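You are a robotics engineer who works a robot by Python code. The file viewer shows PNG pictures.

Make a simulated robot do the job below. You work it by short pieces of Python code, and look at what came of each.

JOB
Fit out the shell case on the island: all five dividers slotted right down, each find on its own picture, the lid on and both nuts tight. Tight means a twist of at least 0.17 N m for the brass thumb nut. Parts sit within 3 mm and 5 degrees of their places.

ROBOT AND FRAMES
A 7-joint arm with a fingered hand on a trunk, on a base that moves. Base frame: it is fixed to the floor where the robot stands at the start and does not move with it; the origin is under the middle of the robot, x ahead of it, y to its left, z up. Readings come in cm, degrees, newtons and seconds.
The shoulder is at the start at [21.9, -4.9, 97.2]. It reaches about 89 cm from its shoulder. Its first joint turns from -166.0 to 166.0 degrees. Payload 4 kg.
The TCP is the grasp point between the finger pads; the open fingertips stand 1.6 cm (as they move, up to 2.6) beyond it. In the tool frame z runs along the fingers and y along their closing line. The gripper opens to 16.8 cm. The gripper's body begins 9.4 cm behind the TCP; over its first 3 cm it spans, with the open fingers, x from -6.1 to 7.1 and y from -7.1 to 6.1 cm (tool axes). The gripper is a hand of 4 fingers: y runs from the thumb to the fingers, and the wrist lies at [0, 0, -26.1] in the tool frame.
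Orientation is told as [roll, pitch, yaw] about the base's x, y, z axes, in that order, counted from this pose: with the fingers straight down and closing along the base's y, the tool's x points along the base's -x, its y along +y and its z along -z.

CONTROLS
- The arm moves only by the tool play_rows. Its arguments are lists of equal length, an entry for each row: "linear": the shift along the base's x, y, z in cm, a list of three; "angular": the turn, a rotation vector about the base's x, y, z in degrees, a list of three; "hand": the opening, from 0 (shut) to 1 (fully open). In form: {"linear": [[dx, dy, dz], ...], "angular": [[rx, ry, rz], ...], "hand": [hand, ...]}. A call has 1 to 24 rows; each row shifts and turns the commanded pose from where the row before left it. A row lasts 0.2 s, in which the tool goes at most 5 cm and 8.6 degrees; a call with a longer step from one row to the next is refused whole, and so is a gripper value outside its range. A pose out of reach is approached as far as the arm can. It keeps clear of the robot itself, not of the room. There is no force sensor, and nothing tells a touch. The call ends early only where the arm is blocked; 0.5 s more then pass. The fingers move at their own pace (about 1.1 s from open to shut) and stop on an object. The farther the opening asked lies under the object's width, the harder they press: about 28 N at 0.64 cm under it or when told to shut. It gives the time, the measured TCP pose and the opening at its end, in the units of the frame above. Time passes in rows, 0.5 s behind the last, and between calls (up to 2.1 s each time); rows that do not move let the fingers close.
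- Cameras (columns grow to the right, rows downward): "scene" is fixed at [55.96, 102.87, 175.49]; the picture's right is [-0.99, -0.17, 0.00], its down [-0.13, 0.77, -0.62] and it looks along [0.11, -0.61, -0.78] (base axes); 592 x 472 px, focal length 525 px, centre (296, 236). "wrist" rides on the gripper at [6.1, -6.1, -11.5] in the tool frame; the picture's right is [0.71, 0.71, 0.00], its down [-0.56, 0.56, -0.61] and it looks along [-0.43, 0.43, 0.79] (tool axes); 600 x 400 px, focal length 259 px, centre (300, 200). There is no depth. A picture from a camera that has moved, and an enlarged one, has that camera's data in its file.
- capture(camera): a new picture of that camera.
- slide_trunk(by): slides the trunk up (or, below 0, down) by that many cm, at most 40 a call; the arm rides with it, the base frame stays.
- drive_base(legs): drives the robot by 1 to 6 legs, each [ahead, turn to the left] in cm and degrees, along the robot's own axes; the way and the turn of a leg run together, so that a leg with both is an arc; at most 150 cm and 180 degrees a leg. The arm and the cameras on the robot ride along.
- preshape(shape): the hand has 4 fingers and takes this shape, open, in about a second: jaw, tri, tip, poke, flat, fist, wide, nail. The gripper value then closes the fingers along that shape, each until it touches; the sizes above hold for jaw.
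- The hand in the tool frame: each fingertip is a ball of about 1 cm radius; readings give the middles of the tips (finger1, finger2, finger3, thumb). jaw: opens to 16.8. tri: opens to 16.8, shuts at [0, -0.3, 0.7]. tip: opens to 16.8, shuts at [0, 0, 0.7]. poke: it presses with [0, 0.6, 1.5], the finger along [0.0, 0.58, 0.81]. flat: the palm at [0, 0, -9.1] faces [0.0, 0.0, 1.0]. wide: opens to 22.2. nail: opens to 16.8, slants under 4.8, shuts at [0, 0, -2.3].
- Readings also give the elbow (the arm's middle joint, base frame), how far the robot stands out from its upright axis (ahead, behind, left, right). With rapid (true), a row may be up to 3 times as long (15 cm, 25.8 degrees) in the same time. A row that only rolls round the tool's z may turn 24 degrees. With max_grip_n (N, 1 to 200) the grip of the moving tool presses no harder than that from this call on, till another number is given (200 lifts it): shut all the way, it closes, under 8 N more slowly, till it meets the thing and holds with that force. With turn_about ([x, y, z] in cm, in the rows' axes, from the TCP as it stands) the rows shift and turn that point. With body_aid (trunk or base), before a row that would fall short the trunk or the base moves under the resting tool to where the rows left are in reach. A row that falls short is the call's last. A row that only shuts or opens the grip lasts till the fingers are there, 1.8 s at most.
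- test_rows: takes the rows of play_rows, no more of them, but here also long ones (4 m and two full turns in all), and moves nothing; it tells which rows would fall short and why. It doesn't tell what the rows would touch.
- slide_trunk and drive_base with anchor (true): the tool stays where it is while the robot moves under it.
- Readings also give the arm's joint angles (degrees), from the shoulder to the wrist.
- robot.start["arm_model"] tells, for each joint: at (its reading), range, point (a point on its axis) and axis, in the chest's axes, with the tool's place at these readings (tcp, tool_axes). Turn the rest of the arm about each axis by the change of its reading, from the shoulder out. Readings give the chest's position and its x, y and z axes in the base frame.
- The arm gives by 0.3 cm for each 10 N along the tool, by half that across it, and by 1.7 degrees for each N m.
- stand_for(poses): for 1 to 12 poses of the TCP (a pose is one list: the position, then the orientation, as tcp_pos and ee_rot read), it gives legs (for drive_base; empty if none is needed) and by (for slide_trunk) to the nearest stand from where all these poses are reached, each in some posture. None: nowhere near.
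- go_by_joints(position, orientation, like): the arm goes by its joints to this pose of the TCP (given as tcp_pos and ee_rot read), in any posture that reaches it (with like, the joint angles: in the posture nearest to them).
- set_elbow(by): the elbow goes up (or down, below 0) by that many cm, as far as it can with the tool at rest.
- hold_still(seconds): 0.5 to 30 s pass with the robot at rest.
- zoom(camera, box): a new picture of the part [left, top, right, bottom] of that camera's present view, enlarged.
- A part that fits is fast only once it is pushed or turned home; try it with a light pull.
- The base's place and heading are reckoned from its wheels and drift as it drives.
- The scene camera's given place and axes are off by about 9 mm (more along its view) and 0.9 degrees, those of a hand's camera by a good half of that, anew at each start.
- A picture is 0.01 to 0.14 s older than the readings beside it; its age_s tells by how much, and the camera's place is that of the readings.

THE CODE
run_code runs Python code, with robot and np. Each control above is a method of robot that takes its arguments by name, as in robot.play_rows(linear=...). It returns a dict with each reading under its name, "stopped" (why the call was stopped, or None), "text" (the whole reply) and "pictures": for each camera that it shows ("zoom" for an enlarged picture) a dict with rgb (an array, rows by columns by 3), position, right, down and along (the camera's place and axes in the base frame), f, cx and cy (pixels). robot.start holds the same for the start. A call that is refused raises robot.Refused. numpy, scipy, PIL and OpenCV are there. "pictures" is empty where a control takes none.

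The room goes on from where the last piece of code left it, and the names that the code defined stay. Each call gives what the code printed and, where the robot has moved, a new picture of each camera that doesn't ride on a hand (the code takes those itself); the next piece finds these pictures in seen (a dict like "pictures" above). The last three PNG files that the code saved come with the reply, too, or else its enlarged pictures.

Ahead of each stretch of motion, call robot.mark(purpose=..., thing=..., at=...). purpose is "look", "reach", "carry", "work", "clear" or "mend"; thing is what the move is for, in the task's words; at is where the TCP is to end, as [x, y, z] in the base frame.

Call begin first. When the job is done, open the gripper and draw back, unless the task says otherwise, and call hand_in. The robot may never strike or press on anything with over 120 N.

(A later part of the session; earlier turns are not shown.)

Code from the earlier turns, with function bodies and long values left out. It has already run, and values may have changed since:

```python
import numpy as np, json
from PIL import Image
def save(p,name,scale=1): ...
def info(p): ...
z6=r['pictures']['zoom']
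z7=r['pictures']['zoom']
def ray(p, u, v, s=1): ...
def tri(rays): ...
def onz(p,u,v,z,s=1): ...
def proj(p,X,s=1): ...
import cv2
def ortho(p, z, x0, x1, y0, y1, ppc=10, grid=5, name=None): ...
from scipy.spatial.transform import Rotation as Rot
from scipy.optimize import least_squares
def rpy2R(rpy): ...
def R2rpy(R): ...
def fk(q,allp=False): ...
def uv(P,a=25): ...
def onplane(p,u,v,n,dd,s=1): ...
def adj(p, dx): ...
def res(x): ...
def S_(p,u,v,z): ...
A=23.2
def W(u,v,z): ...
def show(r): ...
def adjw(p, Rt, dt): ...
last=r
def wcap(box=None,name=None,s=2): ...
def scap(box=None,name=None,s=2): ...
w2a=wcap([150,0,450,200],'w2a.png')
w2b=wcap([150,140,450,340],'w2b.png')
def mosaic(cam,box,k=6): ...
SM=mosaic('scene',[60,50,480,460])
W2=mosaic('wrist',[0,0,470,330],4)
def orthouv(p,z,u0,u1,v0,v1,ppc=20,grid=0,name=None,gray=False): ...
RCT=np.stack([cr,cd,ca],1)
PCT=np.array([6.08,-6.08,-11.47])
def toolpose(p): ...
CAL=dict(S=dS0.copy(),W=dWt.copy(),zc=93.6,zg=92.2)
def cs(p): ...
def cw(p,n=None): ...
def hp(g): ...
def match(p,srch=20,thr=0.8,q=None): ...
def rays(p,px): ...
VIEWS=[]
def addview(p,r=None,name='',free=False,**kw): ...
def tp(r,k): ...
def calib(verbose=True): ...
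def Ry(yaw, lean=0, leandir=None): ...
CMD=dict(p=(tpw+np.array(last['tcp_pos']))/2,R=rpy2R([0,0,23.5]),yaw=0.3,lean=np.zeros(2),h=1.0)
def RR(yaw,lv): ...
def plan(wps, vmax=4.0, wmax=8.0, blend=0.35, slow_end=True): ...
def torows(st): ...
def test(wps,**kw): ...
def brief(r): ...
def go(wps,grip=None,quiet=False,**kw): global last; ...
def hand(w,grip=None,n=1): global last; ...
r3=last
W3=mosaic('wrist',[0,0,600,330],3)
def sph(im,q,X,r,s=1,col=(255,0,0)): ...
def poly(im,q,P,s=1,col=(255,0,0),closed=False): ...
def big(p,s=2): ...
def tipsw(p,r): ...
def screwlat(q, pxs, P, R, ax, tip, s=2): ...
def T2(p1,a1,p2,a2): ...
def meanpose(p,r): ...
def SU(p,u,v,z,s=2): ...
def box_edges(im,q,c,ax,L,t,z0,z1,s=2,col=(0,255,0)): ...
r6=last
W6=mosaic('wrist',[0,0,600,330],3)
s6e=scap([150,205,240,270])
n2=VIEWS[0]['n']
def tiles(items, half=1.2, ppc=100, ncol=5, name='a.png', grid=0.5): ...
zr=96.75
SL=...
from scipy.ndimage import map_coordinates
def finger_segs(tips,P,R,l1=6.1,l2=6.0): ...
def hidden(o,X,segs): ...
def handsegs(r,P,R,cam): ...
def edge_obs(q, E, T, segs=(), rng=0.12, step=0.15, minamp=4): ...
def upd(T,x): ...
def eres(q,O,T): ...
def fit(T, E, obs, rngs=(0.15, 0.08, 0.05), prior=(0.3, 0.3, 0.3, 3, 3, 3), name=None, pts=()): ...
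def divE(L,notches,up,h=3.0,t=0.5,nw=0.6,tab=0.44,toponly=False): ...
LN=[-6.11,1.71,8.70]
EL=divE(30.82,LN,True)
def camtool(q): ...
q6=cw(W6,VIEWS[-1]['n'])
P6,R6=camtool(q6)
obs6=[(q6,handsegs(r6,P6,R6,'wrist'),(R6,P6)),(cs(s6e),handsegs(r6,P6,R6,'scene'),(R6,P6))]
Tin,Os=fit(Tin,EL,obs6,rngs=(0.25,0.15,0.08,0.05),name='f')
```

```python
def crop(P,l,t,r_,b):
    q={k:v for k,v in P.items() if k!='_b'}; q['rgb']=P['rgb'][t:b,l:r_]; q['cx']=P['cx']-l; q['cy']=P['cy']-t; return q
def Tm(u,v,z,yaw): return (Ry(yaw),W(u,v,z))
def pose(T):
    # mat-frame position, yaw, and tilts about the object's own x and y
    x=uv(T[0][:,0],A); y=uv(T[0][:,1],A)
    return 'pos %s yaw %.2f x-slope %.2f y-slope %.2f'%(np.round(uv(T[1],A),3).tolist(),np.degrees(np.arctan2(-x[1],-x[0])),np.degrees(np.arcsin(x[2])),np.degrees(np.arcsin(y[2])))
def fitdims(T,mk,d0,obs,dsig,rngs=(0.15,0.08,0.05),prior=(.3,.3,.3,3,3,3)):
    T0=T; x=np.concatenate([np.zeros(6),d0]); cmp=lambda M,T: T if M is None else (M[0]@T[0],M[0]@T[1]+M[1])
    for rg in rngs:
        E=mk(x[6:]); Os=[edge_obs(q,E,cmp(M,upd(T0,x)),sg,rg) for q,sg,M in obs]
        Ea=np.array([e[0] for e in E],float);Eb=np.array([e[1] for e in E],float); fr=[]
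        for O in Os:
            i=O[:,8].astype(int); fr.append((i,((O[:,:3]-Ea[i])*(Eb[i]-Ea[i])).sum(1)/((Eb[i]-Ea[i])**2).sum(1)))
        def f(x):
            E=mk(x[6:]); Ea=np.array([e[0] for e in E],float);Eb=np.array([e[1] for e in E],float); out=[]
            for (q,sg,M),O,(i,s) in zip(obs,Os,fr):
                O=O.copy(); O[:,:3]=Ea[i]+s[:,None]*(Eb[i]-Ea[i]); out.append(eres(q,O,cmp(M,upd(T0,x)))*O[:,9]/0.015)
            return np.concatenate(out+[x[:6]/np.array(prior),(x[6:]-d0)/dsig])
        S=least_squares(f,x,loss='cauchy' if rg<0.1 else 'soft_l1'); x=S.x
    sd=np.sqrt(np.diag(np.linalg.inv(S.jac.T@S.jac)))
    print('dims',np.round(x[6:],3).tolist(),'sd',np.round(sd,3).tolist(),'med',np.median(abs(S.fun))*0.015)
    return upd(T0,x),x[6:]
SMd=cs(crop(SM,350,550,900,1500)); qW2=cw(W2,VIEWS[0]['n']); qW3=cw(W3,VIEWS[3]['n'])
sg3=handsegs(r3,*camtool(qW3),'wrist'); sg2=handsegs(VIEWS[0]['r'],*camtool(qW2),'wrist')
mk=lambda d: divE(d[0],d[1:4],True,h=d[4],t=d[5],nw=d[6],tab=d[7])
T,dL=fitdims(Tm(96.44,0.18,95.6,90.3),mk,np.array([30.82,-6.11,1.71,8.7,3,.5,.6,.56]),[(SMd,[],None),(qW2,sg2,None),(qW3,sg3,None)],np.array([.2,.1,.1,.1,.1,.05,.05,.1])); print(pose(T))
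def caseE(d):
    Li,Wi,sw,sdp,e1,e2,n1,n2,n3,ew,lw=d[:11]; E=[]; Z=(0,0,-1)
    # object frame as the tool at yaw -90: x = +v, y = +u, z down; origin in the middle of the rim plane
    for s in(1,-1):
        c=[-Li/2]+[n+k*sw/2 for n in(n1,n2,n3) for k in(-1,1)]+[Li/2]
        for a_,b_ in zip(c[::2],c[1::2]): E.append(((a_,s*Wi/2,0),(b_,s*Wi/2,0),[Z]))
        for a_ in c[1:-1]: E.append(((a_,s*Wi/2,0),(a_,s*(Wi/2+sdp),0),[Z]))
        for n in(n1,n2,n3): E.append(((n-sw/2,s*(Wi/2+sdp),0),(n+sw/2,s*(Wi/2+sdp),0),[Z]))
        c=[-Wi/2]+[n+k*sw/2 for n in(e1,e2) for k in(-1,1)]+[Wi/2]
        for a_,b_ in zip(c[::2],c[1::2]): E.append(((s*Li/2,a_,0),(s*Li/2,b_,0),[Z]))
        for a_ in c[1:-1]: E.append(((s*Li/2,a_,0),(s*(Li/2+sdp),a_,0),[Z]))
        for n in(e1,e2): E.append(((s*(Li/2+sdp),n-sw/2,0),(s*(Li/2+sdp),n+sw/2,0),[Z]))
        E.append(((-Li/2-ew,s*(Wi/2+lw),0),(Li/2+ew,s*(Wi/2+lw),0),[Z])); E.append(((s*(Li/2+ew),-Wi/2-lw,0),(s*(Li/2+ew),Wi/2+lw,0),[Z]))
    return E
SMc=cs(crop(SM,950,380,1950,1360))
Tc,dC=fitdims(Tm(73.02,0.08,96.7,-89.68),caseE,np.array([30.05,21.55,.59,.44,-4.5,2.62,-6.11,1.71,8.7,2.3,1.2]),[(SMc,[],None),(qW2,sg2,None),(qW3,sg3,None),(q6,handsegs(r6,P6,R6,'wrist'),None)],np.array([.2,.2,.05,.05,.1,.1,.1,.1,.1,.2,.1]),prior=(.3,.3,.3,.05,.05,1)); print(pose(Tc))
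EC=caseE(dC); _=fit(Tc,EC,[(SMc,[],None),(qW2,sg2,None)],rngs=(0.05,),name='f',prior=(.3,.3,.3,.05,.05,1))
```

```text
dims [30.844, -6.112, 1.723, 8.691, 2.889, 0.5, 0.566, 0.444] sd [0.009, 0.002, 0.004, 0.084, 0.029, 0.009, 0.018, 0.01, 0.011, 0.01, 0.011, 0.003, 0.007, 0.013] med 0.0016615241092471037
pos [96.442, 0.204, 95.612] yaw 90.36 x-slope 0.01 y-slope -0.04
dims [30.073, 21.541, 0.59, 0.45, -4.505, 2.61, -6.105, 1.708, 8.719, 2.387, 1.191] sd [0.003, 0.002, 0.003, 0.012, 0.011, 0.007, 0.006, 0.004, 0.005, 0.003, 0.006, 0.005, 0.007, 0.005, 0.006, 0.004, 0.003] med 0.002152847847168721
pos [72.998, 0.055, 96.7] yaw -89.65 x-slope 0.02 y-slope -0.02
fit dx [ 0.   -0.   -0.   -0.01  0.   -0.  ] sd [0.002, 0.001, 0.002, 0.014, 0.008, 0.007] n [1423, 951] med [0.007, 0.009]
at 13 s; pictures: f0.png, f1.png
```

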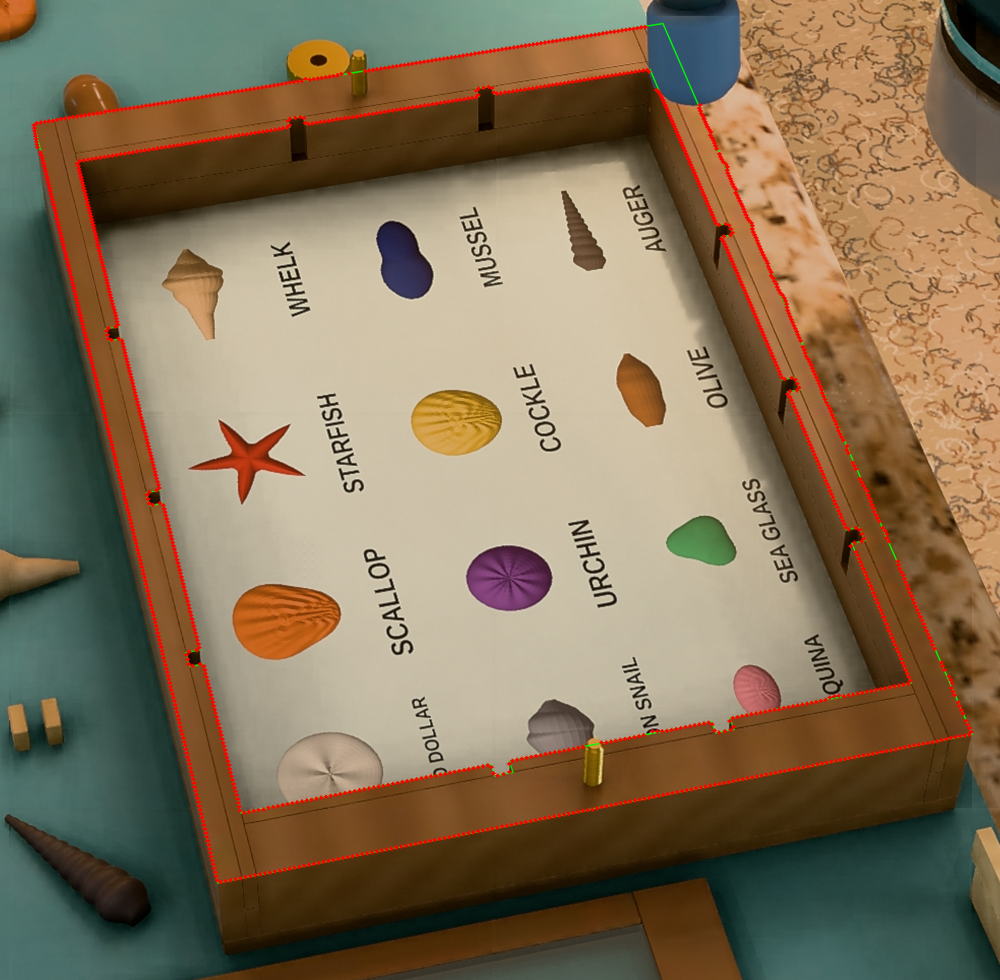

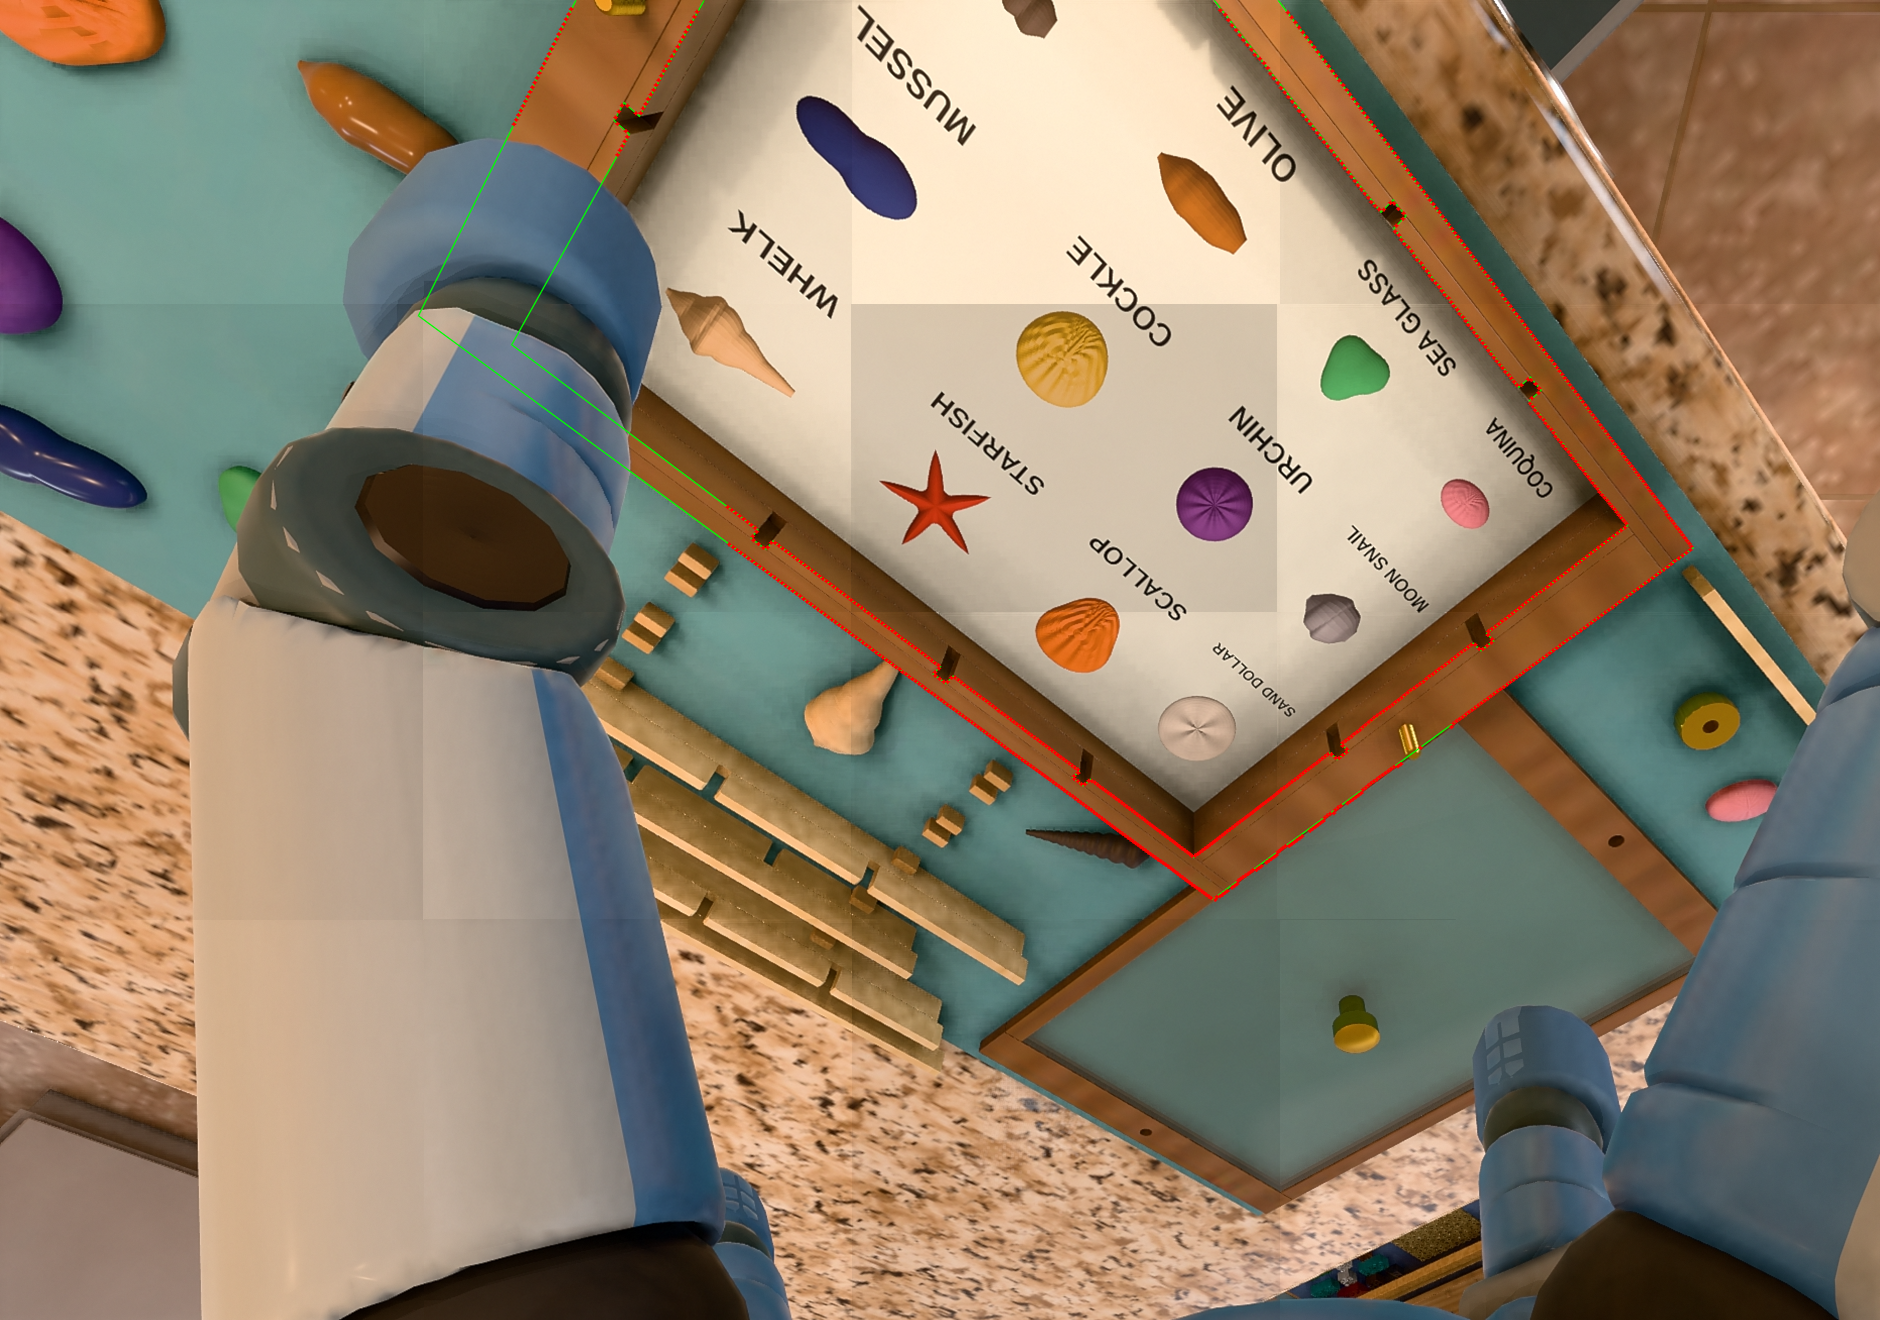

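```python
EL=divE(30.85,[-6.11,1.71,8.71],True,h=2.9,nw=0.58,tab=0.45)
Tin,Os=fit(Tin,EL,obs6,rngs=(0.08,0.05)); print(Tin[1],np.degrees(Rot.from_matrix(Tin[0]).as_rotvec()))
mul=lambda a,b:(a[0]@b[0],a[0]@b[1]+a[1]); inv=lambda a:(a[0].T,-a[0].T@a[1])
def state(T,near):
    R,P=T; z=uv(R[:,2],A); l=np.degrees(np.arccos(np.clip(-z[2],-1,1))); lv=z[:2]/(np.linalg.norm(z[:2])+1e-12)*l
    Rl=RR(0,lv)@Ry(0).T; x=uv((Rl.T@R)[:,0],A); yaw=np.degrees(np.arctan2(-x[1],-x[0])); yaw=near+(yaw-near+180)%360-180
    return dict(p=uv(P,A),yaw=yaw,lean=lv)
def incase(x,y,z,rz=0): return mul(Tc,(Rot.from_euler('z',rz,degrees=True).as_matrix(),np.array([x,y,z],float)))
tg=state(mul(incase(0,2.61,-3.5),inv(Tin)),-90); print(tg)
wps=[dict(p=[94,0.5,103.5],yaw=80,v=3),dict(p=[78,tg['p'][1],103.5],yaw=-70,wv=8.4),dict(p=tg['p']+[0,0,1.5],yaw=tg['yaw'],lean=tg['lean']),dict(p=tg['p'],v=1)]
test(wps)
```

```text
fit dx [-0.01  0.01  0.02  0.51 -0.15  0.01] sd [0.004, 0.007, 0.013, 0.147, 0.054, 0.025] n [259, 58] med [0.003, 0.002]
[ 0.31 -0.   -0.17] [ 2.25  0.1  -0.43]
{'p': array([ 75.62,  -0.24, 100.03]), 'yaw': np.float64(-90.0849671064766), 'lean': array([ 2.23, -0.08])}
24 rows: every row is in reach
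fingertips at the last pose, as now bent (base frame): [[65.1, 40.3, 100.8], [70.6, 29.8, 99.4], [74.3, 18.6, 100.9], [68.9, 29.1, 99.4]]
at 13 s; pictures: scene
```

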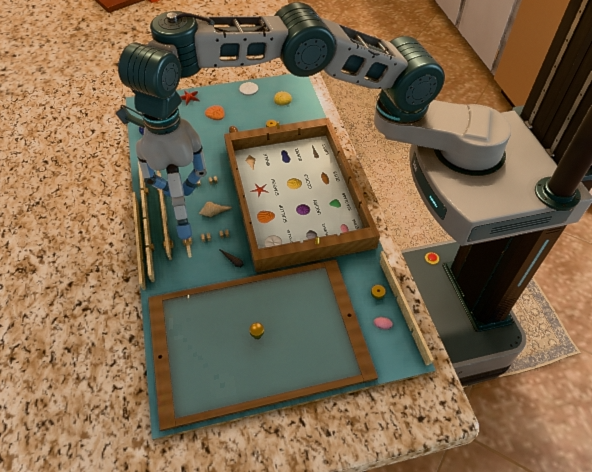

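```python
robot.mark(purpose='carry',thing='long divider',at=W(*tg['p']).tolist())
go(wps); r7=last
W7=mosaic('wrist',[0,0,600,330],3); save(W7,'a.png',0.7)
s7=scap([260,195,350,267],'b.png')
```

```text
t 19.2 stopped None tcp [ 75.62  -0.44 100.11] err [ 0.01 -0.2   0.08] roterr [-0.13  0.13  0.29] grip 0.32 
  tips [[11.83, -0.02, -0.8], [0.02, 0.88, 0.55], [-11.78, -0.06, -0.77], [-0.1, -0.84, 0.45]] q [90.1, -115.1, 33.7, 72.2, 3.5, 72.2, 21.9] trunk 0.1
at 19 s; pictures: scene, a.png, b.png
```

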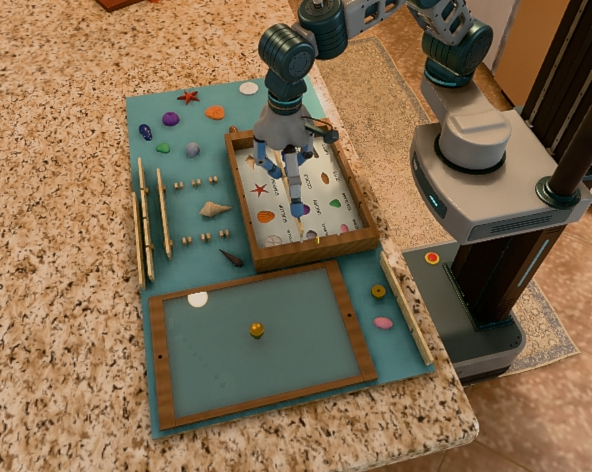

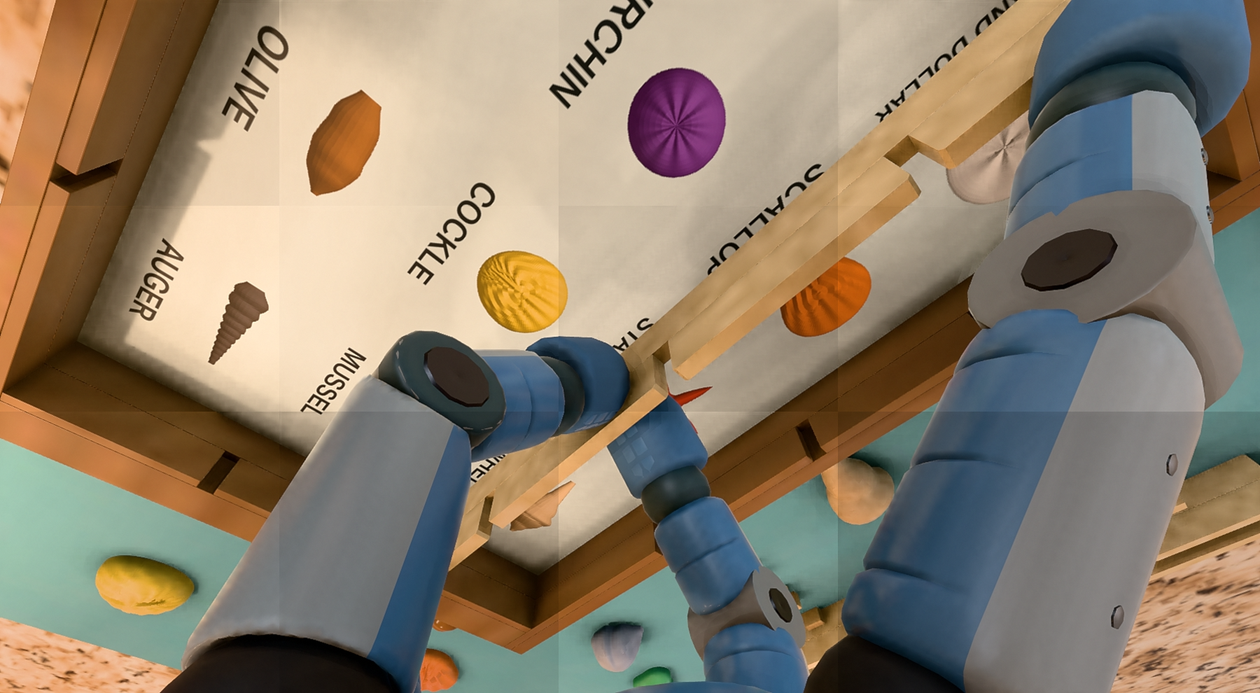

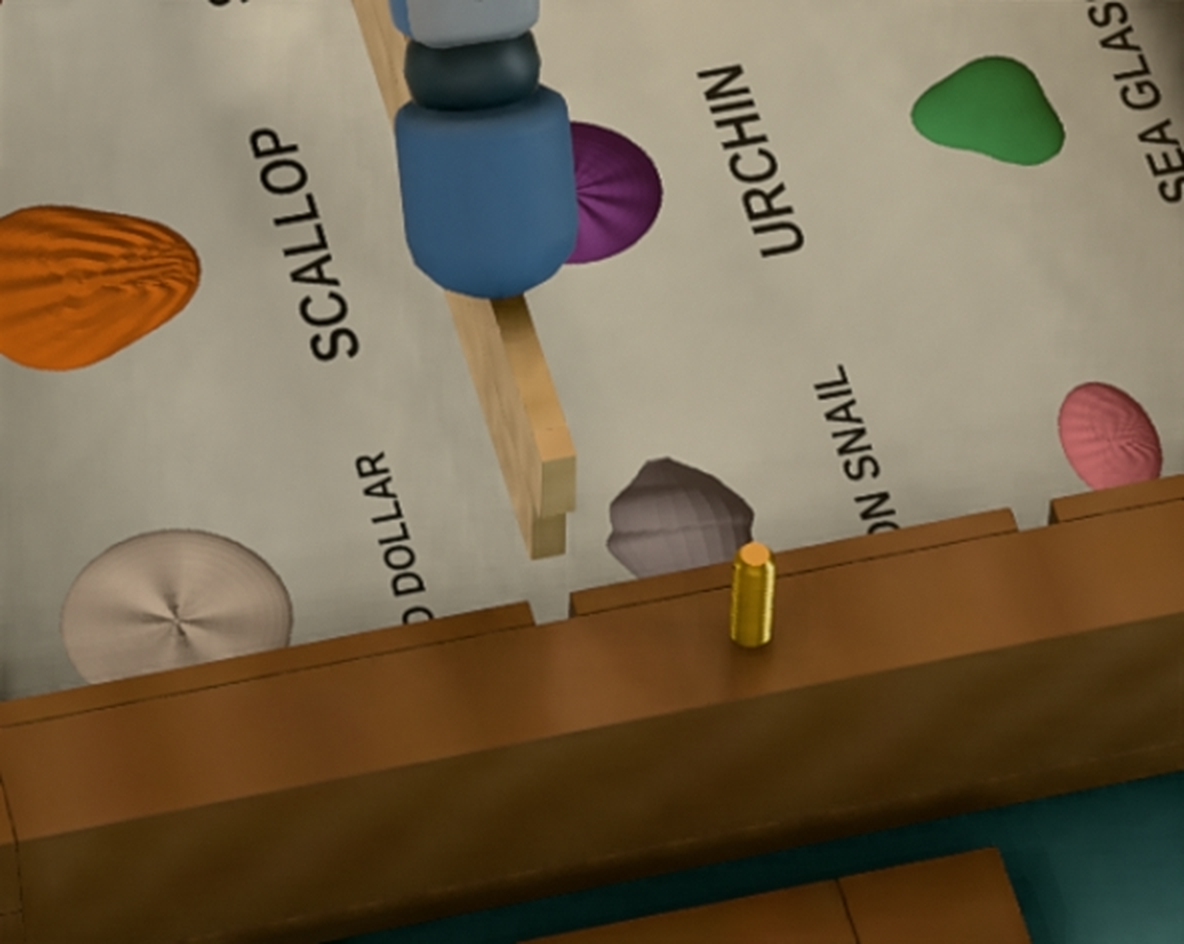

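```python
addview(W7,r7,'w7',thr=0.8)
def refit_case():
    global Tc
    ob=[(cs(crop(SM,950,380,1950,1360)),[],None)]
    for v in VIEWS:
        if v['r'] is not None and v['name'] in('w2','w3','w6','w7'):
            q=cw(v['p'],v['n']); ob.append((q,handsegs(v['r'],*camtool(q),'wrist'),None))
    Tc,_=fit(Tc,EC,ob,rngs=(0.2,0.1,0.05),prior=(.3,.3,.3,.05,.05,1)); print(pose(Tc))
calib(); refit_case()
def locate(p,r,init=None,usecase=True,verbose=True,thr=0.8):
    q0=cw(p) ; n=np.zeros(6) if init is None else init
    m=match(p,srch=14,thr=thr,q=adj(q0,n)); c=cs(SM)
    if len(m):
        o,d=rays(c,m[:,1:3]); z=np.where(m[:,0]==0,CAL['zc'],CAL['zg']); X=o+d*((z-o[2])/d[:,2])[:,None]
    O=None
    for it,rg in enumerate([0.15 if len(m)<12 else None,0.08,0.05] if usecase else [None]):
        q=adj(q0,n)
        if rg: O=edge_obs(q,EC,Tc,handsegs(r,*camtool(q),'wrist')+OCC,rg,step=0.25)
        def f(n):
            q=adj(q0,n); out=[n/np.array([.08]*3+[.12]*3)]
            if len(m): out.append(((proj(q,X)-m[:,3:5])/p['f']*((X-q['position'])@q['along'])[:,None]).ravel()/0.015/np.sqrt(max(1,len(m)/30)))
            if O is not None and len(O): out.append(eres(q,O,Tc)*O[:,9]/0.015)
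            return np.concatenate(out)
        S=least_squares(f,n,loss='cauchy' if it else 'soft_l1'); n=S.x
    sd=np.sqrt(np.diag(np.linalg.inv(S.jac.T@S.jac)))
    if verbose: print('locate',len(m),0 if O is None else len(O),n,'sd',np.round(sd,3).tolist())
    return adj(q0,n),n
OCC=[]
def rel(T):
    t=mul(inv(Tc),T); return t
def measure(Wp,sps,r,E,Tin,name=None,rngs=(0.15,0.08,0.05)):
    q,n=locate(Wp,r); P,R=camtool(q)
    ob=[(q,handsegs(r,P,R,'wrist'),(R,P))]+[(cs(s),handsegs(r,P,R,'scene'),(R,P)) for s in sps]
    Tn,Os=fit(Tin,E,ob,rngs=rngs,name=name,prior=(.1,.1,.1,1.5,1,1))
    Td=mul((R,P),Tn); t=rel(Td); 
    print('in hand',Tn[1],np.degrees(Rot.from_matrix(Tn[0]).as_rotvec()),'| tool',uv(P,A),'-cmd',uv(P-CMD['p'],A),uv(np.degrees(Rot.from_matrix(R@CMD['R'].T).as_rotvec()),A))
    return Tn,Td
def report(Td,Tt,L):
    t=mul(inv(Tt),Td); print('off target: pos',np.round(t[1],3).tolist(),'rot',np.degrees(Rot.from_matrix(t[0]).as_rotvec()))
    for e in(1,-1): print('  tab bottom at end %+d:'%e,np.round(t[0]@[e*L/2,0,1.45]+t[1]-[e*L/2,0,1.45],3).tolist())
Tin,Td=measure(W7,[s7],r7,EL,Tin,'f'); report(Td,incase(0,2.61,0.27),30.85)
```

```text
w7 matches card/granite 71 2
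S [-0.9  -0.97 -1.17  0.65  0.43 -0.26] W [ 0.62 -0.12 -0.15 -0.    0.31  0.13] z [93.53 91.81]
sd [0.2  0.15 0.17 0.03 0.03 0.17 0.06 0.06 0.11 0.05 0.05 0.17 0.13 0.13]
w2 208 med err 0.009 [-0.04 -0.02 -0.06  0.    0.08 -0.03]
w1 200 med err 0.026 [-0.08  0.   -0.02 -0.02 -0.03  0.03]
w0 134 med err 0.012 [-0.02  0.11 -0.01 -0.03  0.03  0.13]
w3 47 med err 0.007 [-0.01  0.03  0.04  0.03  0.04  0.01]
w6 41 med err 0.010 [ 0.03 -0.01  0.02 -0.01  0.02 -0.01]
w7 73 med err 0.008 [ 0.02 -0.01  0.02 -0.03  0.01  0.01]
fit dx [ 0.03 -0.01  0.   -0.01  0.01  0.06] sd [0.002, 0.001, 0.002, 0.01, 0.007, 0.006] n [1422, 960, 241, 239, 471] med [0.007, 0.009, 0.009, 0.009, 0.005]
pos [72.983, 0.09, 96.698] yaw -89.71 x-slope 0.03 y-slope -0.01
locate 71 284 [ 0.02 -0.01  0.02 -0.04  0.02  0.01] sd [0.01, 0.01, 0.007, 0.023, 0.025, 0.016]
fit dx [-0.01  0.01  0.01 -0.26  0.    0.17] sd [0.004, 0.009, 0.016, 0.133, 0.091, 0.037] n [252, 90] med [0.005, 0.01]
in hand [ 0.29  0.01 -0.16] [ 1.99  0.1  -0.26] | tool [ 75.59  -0.3  100.01] -cmd [-0.02 -0.06 -0.02] [-0.1   0.14  0.24]
off target: pos [-0.103, -0.0, -3.743] rot [-0.11 -0.1  -0.13]
  tab bottom at end +1: [-0.106, -0.033, -3.716]
  tab bottom at end -1: [-0.106, 0.038, -3.77]
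at 19 s; pictures: f0.png, f1.png
```

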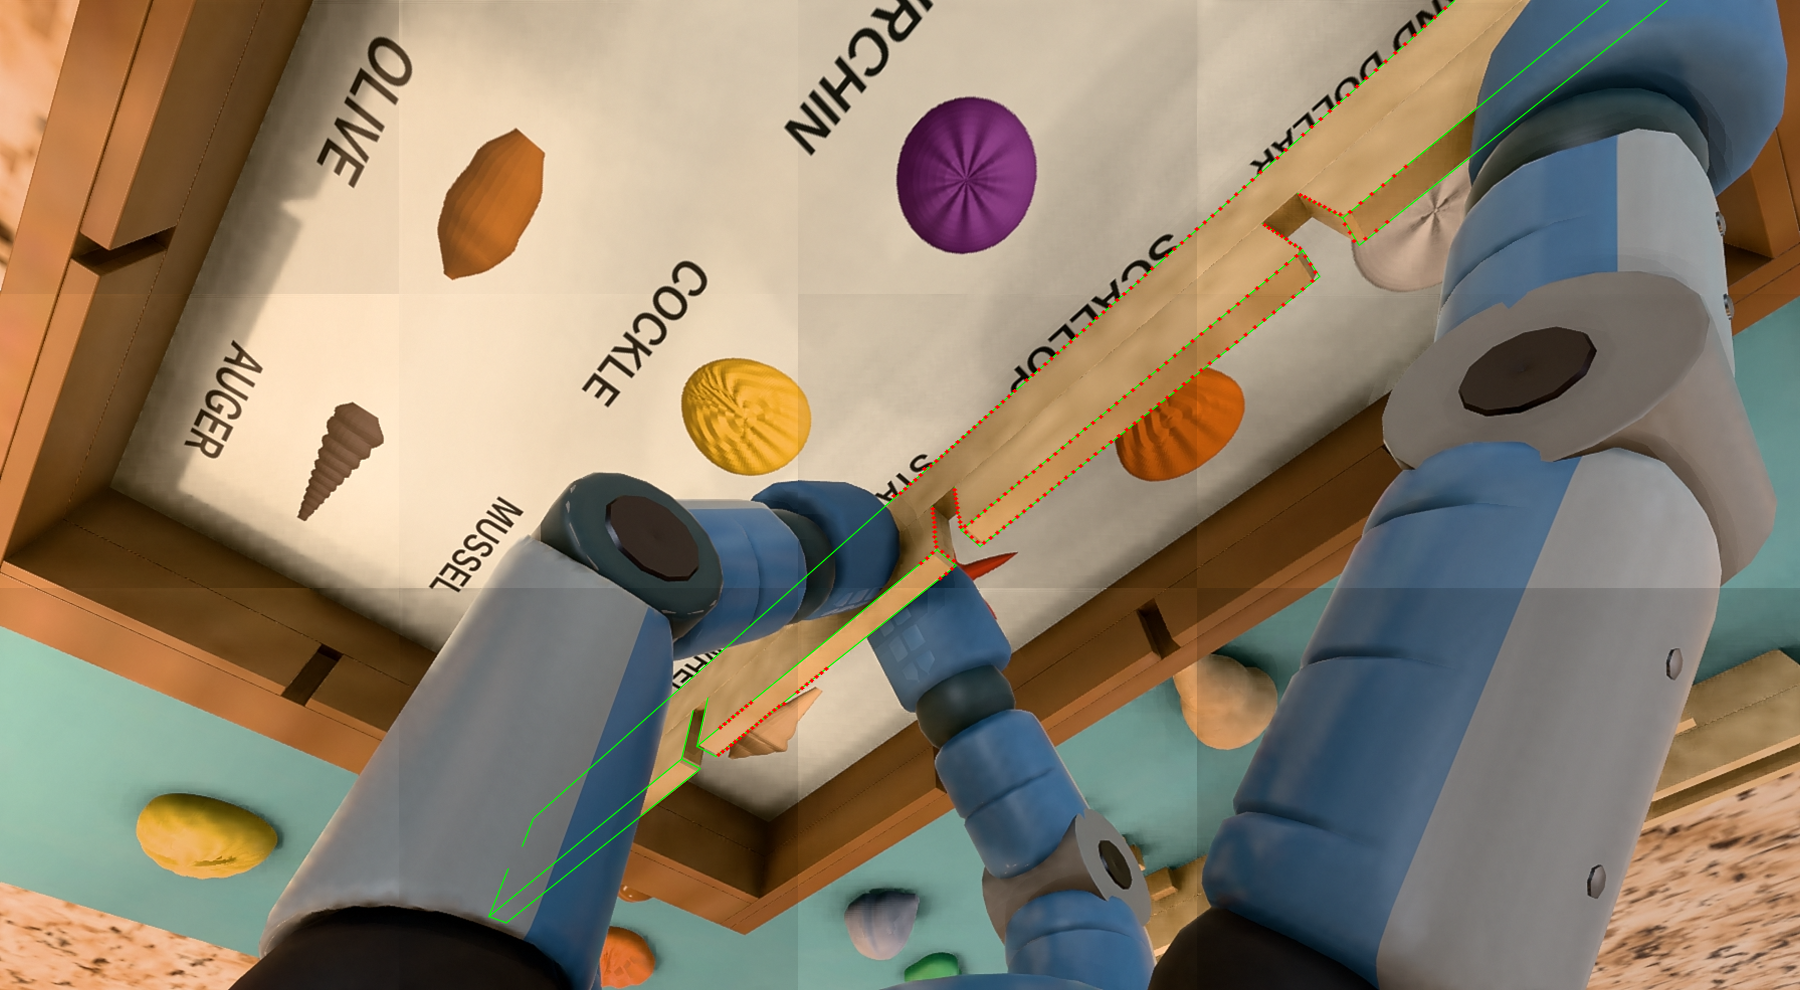

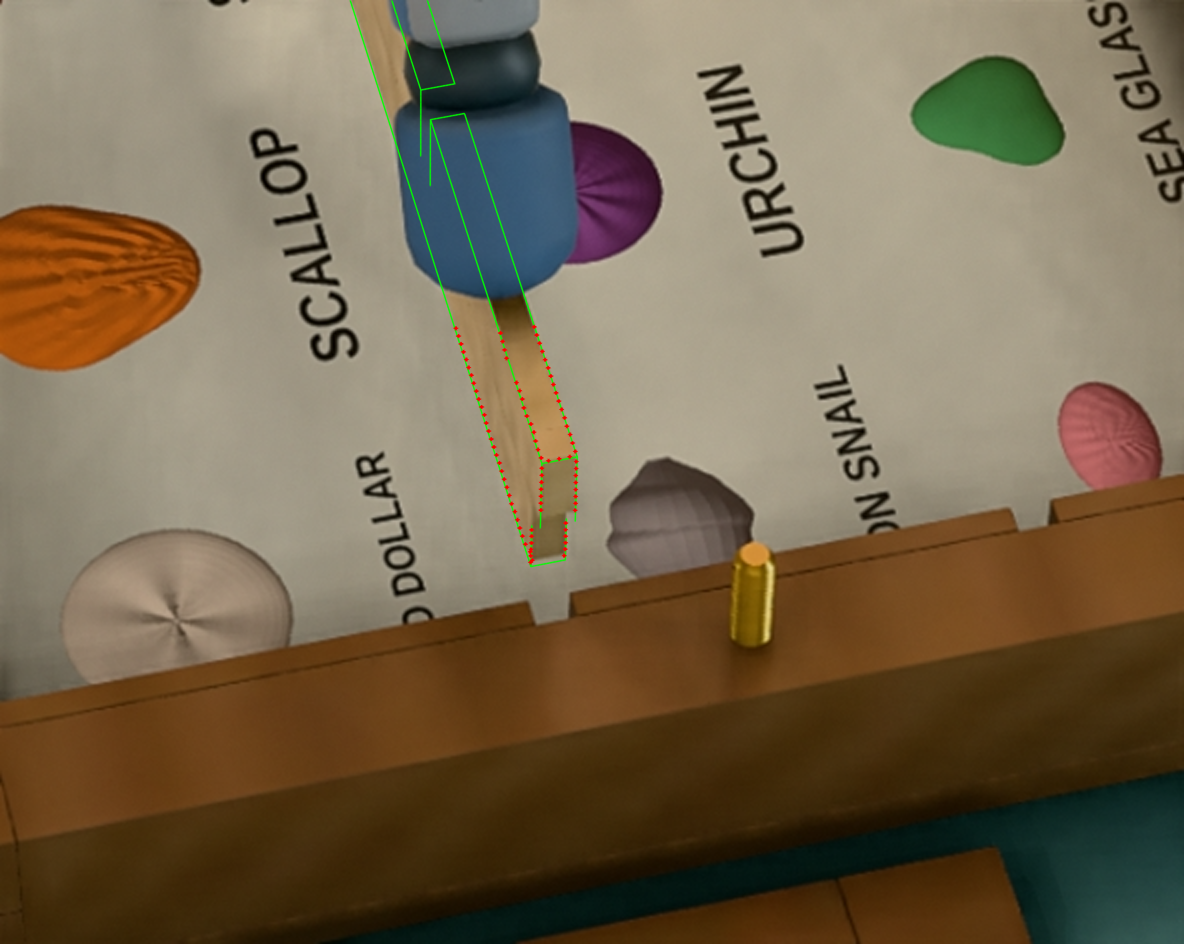

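```python
EL=divE(30.85,[-6.11,1.71,8.71],True,h=2.9,nw=0.58,tab=0.54)
q6,n6=locate(W6,r6); P6,R6=camtool(q6); q7,n7=locate(W7,r7); P7,R7=camtool(q7)
obs6=[(q6,handsegs(r6,P6,R6,'wrist'),(R6,P6)),(cs(s6e),handsegs(r6,P6,R6,'scene'),(R6,P6))]
obs7=[(q7,handsegs(r7,P7,R7,'wrist'),(R7,P7)),(cs(s7),handsegs(r7,P7,R7,'scene'),(R7,P7))]
for ob in(obs6,obs7,obs6+obs7):
    Tj,Os=fit(Tin,EL,ob,rngs=(0.08,0.05)); print(Tj[1],np.degrees(Rot.from_matrix(Tj[0]).as_rotvec()))
Tin=Tj; Td=mul((R7,P7),Tin); report(Td,incase(0,2.61,0.27),30.85)
def correct(Td,Tt,gain=1.0):
    # command that takes the held thing from Td to Tt
    D=mul(Tt,inv(Td)); Tn=mul(D,(CMD['R'],CMD['p'])); return state(Tn,CMD['yaw'])
s1=correct(Td,incase(0,2.61,-3.1)); s2=correct(Td,incase(0,2.61,-1.6)); print(s1,s2)
robot.mark(purpose='carry',thing='long divider',at=W(*correct(Td,incase(0,2.61,0.27))['p']).tolist())
go([dict(s1,t=1),dict(s2,v=0.6)]); r8=last
W8=mosaic('wrist',[0,0,600,330],3); s8=scap([260,195,350,267],'b.png')
Tin8,Td=measure(W8,[s8],r8,EL,Tin,'f'); report(Td,incase(0,2.61,0.27),30.85)
```

```text
locate 21 145 [ 0.05 -0.01  0.02 -0.    0.03 -0.  ] sd [0.015, 0.023, 0.023, 0.022, 0.041, 0.033]
locate 71 284 [ 0.02 -0.01  0.02 -0.04  0.02  0.01] sd [0.01, 0.01, 0.007, 0.023, 0.025, 0.016]
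fit dx [-0.    0.03 -0.    0.32  0.04 -0.14] sd [0.004, 0.007, 0.013, 0.147, 0.066, 0.026] n [262, 59] med [0.003, 0.003]
[ 0.29  0.04 -0.16] [ 2.31  0.15 -0.4 ]
fit dx [-0.    0.01  0.02  0.39  0.11 -0.05] sd [0.004, 0.009, 0.017, 0.131, 0.084, 0.039] n [256, 92] med [0.007, 0.004]
[ 0.29  0.02 -0.14] [ 2.37  0.21 -0.31]
fit dx [-0.    0.03  0.02  0.32  0.1  -0.13] sd [0.003, 0.003, 0.006, 0.096, 0.037, 0.01] n [262, 59, 255, 93] med [0.01, 0.004, 0.008, 0.006]
[ 0.29  0.04 -0.14] [ 2.3   0.2  -0.39]
off target: pos [-0.107, 0.028, -3.724] rot [ 0.2  -0.   -0.26]
  tab bottom at end +1: [-0.107, -0.048, -3.722]
  tab bottom at end -1: [-0.107, 0.094, -3.725]
{'p': array([75.59, -0.13, 99.68]), 'yaw': np.float64(-90.34797509723805), 'lean': array([ 2.43, -0.08])} {'p': array([75.59, -0.13, 98.18]), 'yaw': np.float64(-90.34797509723805), 'lean': array([ 2.43, -0.08])}
t 20.6 stopped None tcp [75.9  -0.28 98.12] err [ 0.31 -0.15 -0.06] roterr [0.07 0.23 0.05] grip 0.32 
  tips [[11.83, -0.02, -0.8], [0.02, 0.88, 0.55], [-11.78, -0.06, -0.77], [-0.1, -0.84, 0.45]] q [91.9, -116.6, 36.0, 72.2, 3.1, 69.9, 22.4] trunk 0.1
locate 71 202 [-0.02  0.02  0.07  0.02 -0.01 -0.01] sd [0.009, 0.009, 0.008, 0.023, 0.025, 0.018]
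fit dx [ 0.   -0.02 -0.   -0.11 -0.04  0.07] sd [0.004, 0.01, 0.017, 0.167, 0.075, 0.041] n [256, 90] med [0.007, 0.007]
in hand [ 0.29  0.02 -0.14] [ 2.19  0.16 -0.32] | tool [75.67 -0.25 98.08] -cmd [ 0.09 -0.12 -0.1 ] [-0.09  0.31  0.03]
off target: pos [-0.054, 0.093, -1.791] rot [ 0.05 -0.03  0.28]
  tab bottom at end +1: [-0.055, 0.166, -1.782]
  tab bottom at end -1: [-0.055, 0.017, -1.8]
at 21 s; pictures: scene, b.png, f0.png, f1.png
```

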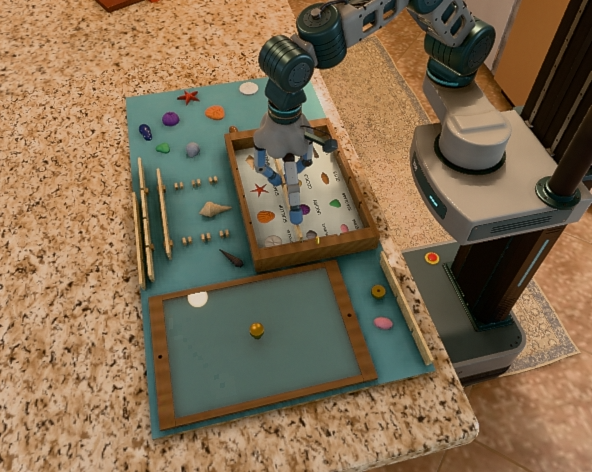

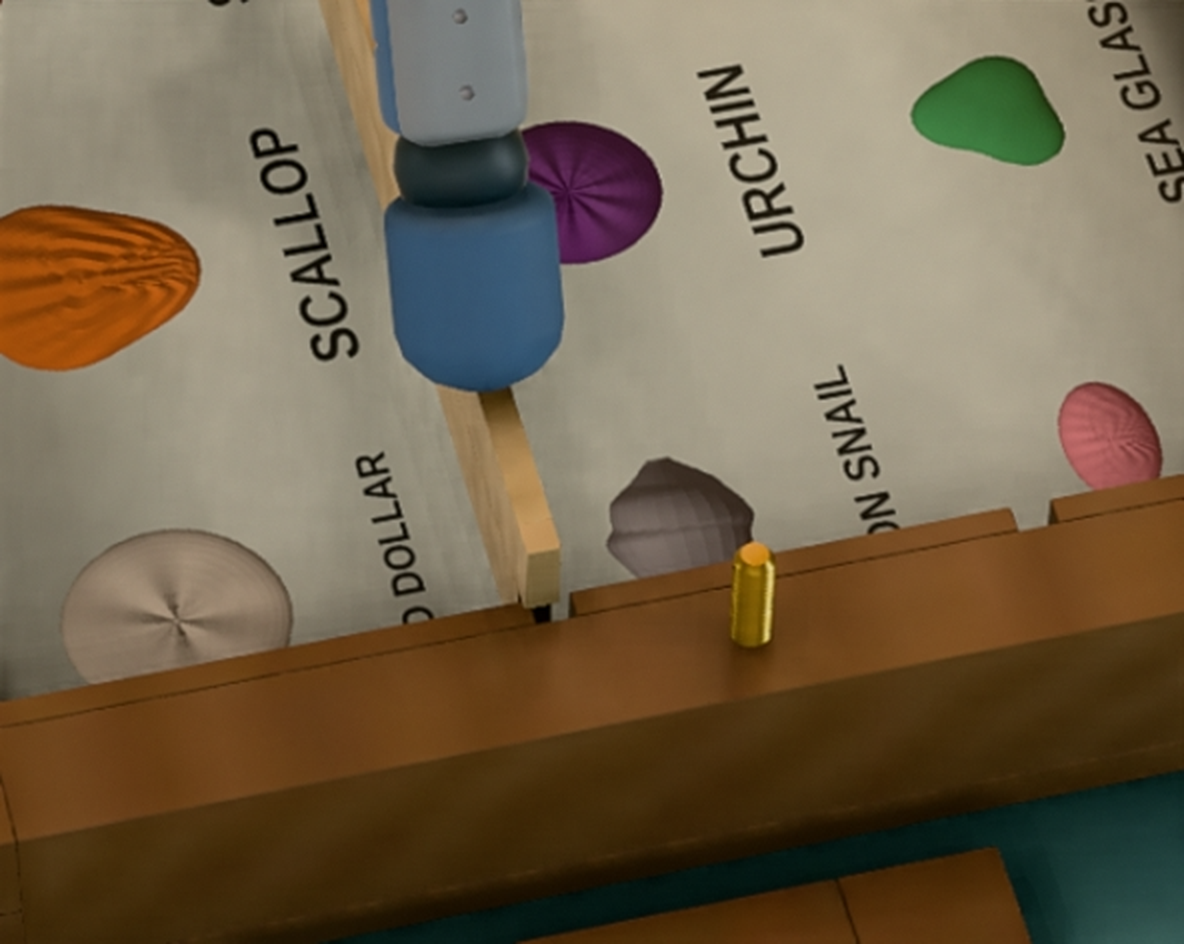

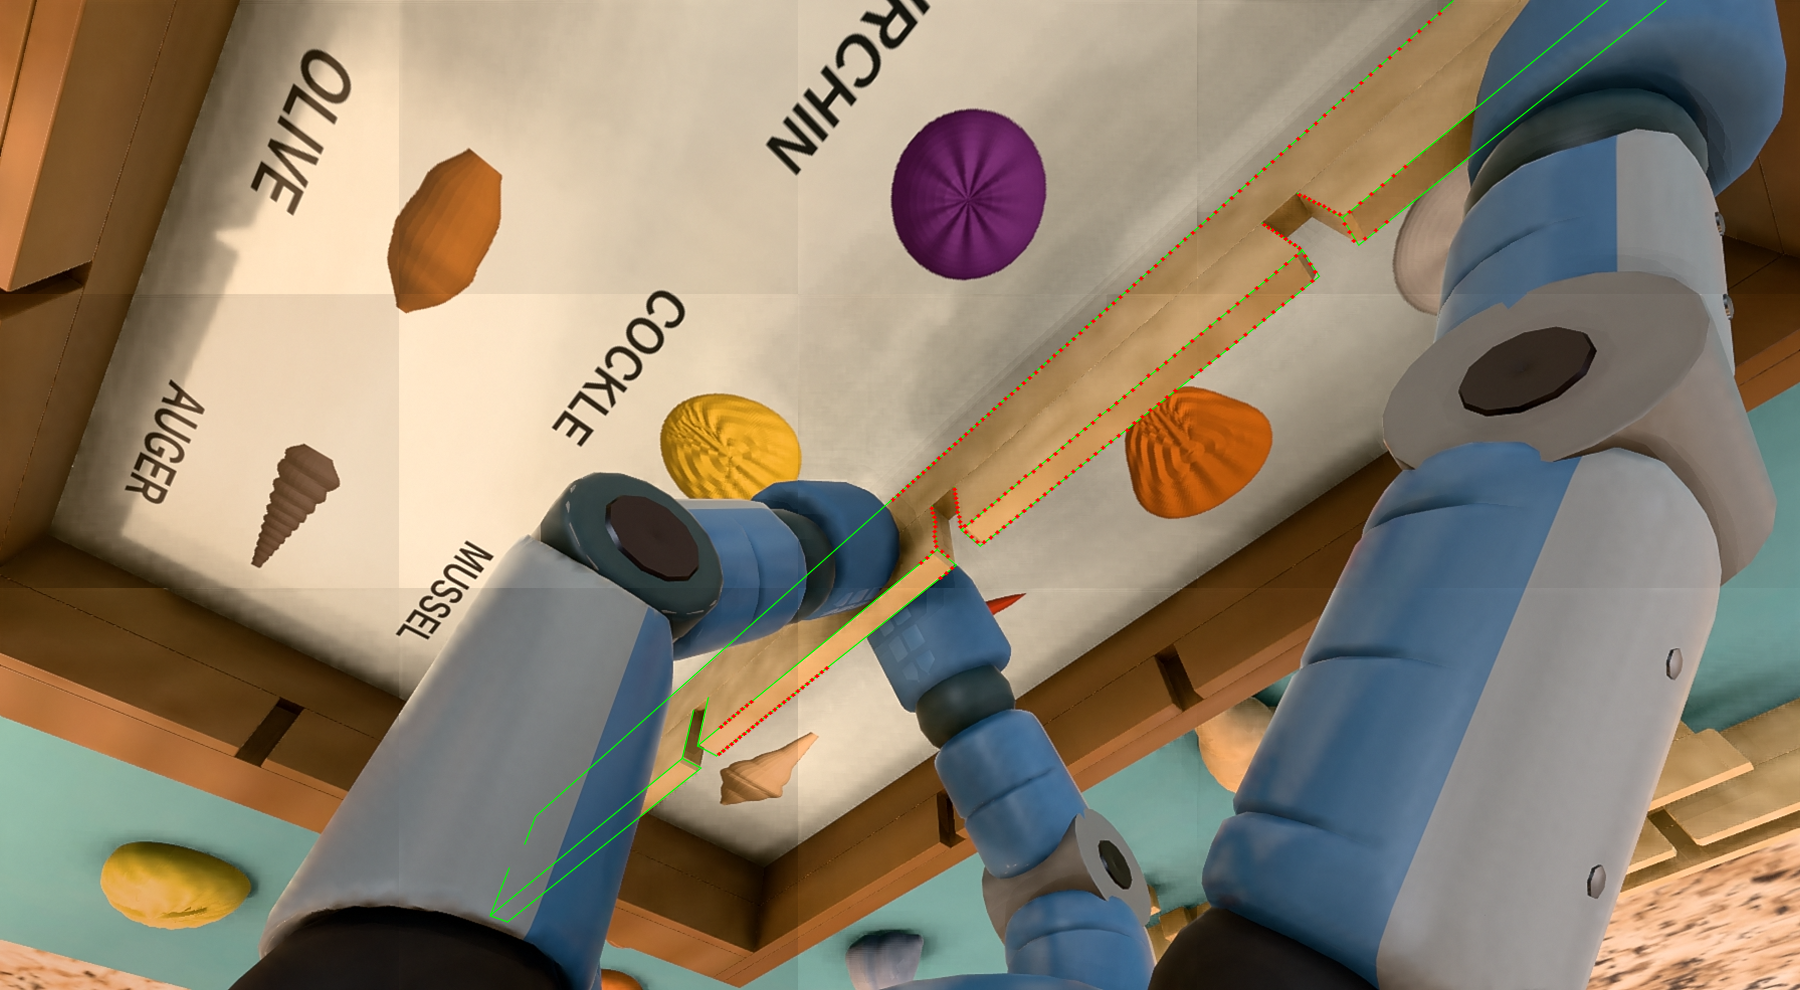

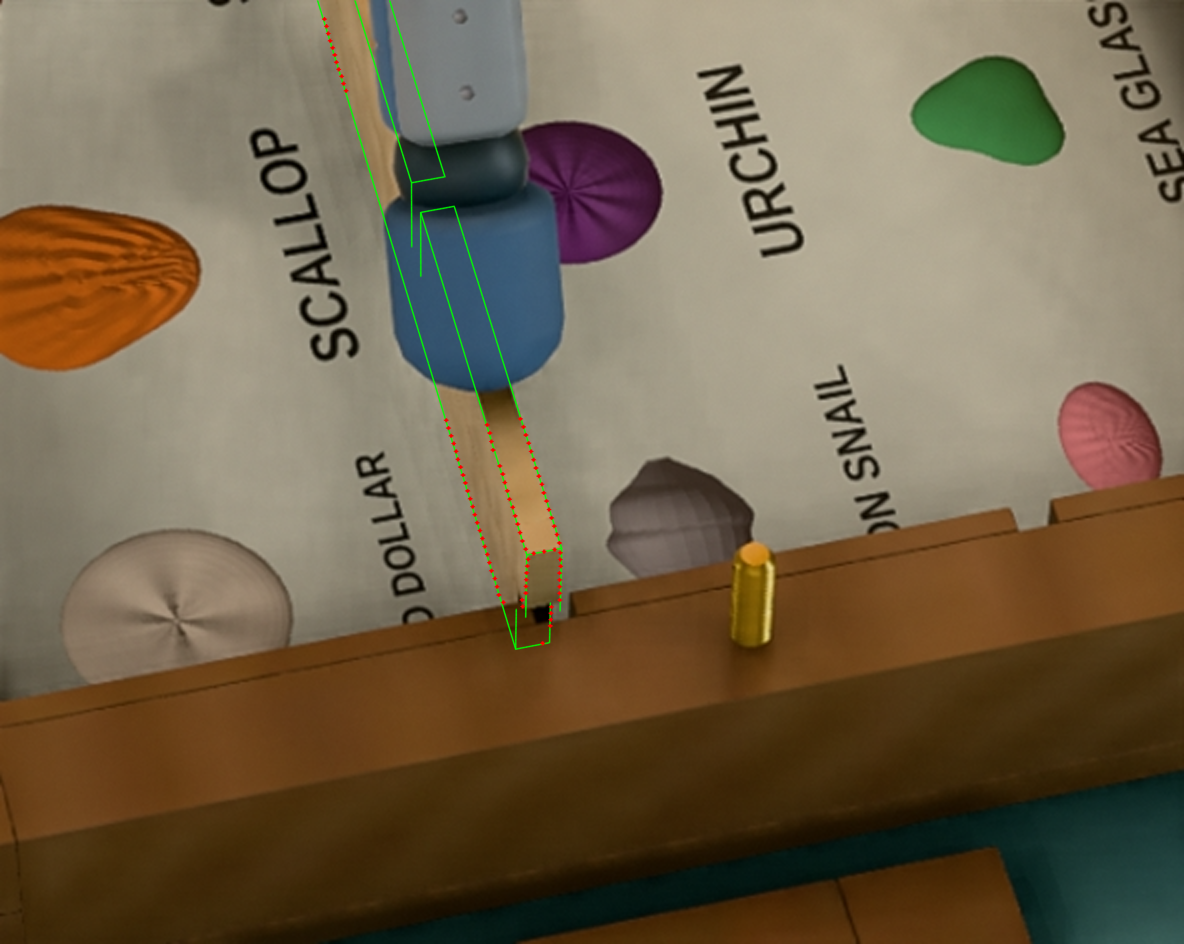

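```python
def step(Tt,E,Tin,L,Tfin,box,v=0.5,name=None,k=2,gain=1.0):
    global Td,Wl,sl,Tin_l
    s=correct(Td,Tt); go([dict(s,v=v,t=1)],quiet=True)
    Wl=mosaic('wrist',[0,0,600,330],k) if k>1 else wcap(); sl=[scap(b,'s%d.png'%i) for i,b in enumerate(box)]
    Tin_l,Td=measure(Wl,sl,last,E,Tin,name); report(Td,Tfin,L)
F1=incase(0,2.61,0.27); B1=[[260,195,350,267]]
step(incase(0,2.61,-1.42),EL,Tin,30.85,F1,B1)
```

```text
locate 76 194 [ 0.03 -0.02  0.   -0.   -0.05  0.  ] sd [0.009, 0.009, 0.008, 0.023, 0.025, 0.018]
fit dx [ 0.   -0.03 -0.01 -0.14 -0.03  0.11] sd [0.004, 0.009, 0.016, 0.161, 0.079, 0.037] n [257, 90] med [0.006, 0.007]
in hand [ 0.29  0.01 -0.15] [ 2.16  0.17 -0.29] | tool [75.55 -0.21 97.98] -cmd [ 0.05 -0.14 -0.1 ] [-0.14  0.36 -0.23]
off target: pos [-0.023, -0.045, -1.7] rot [ 0.03 -0.04  0.3 ]
  tab bottom at end +1: [-0.024, 0.035, -1.69]
  tab bottom at end -1: [-0.024, -0.126, -1.71]
at 21 s; pictures: scene, s0.png
```

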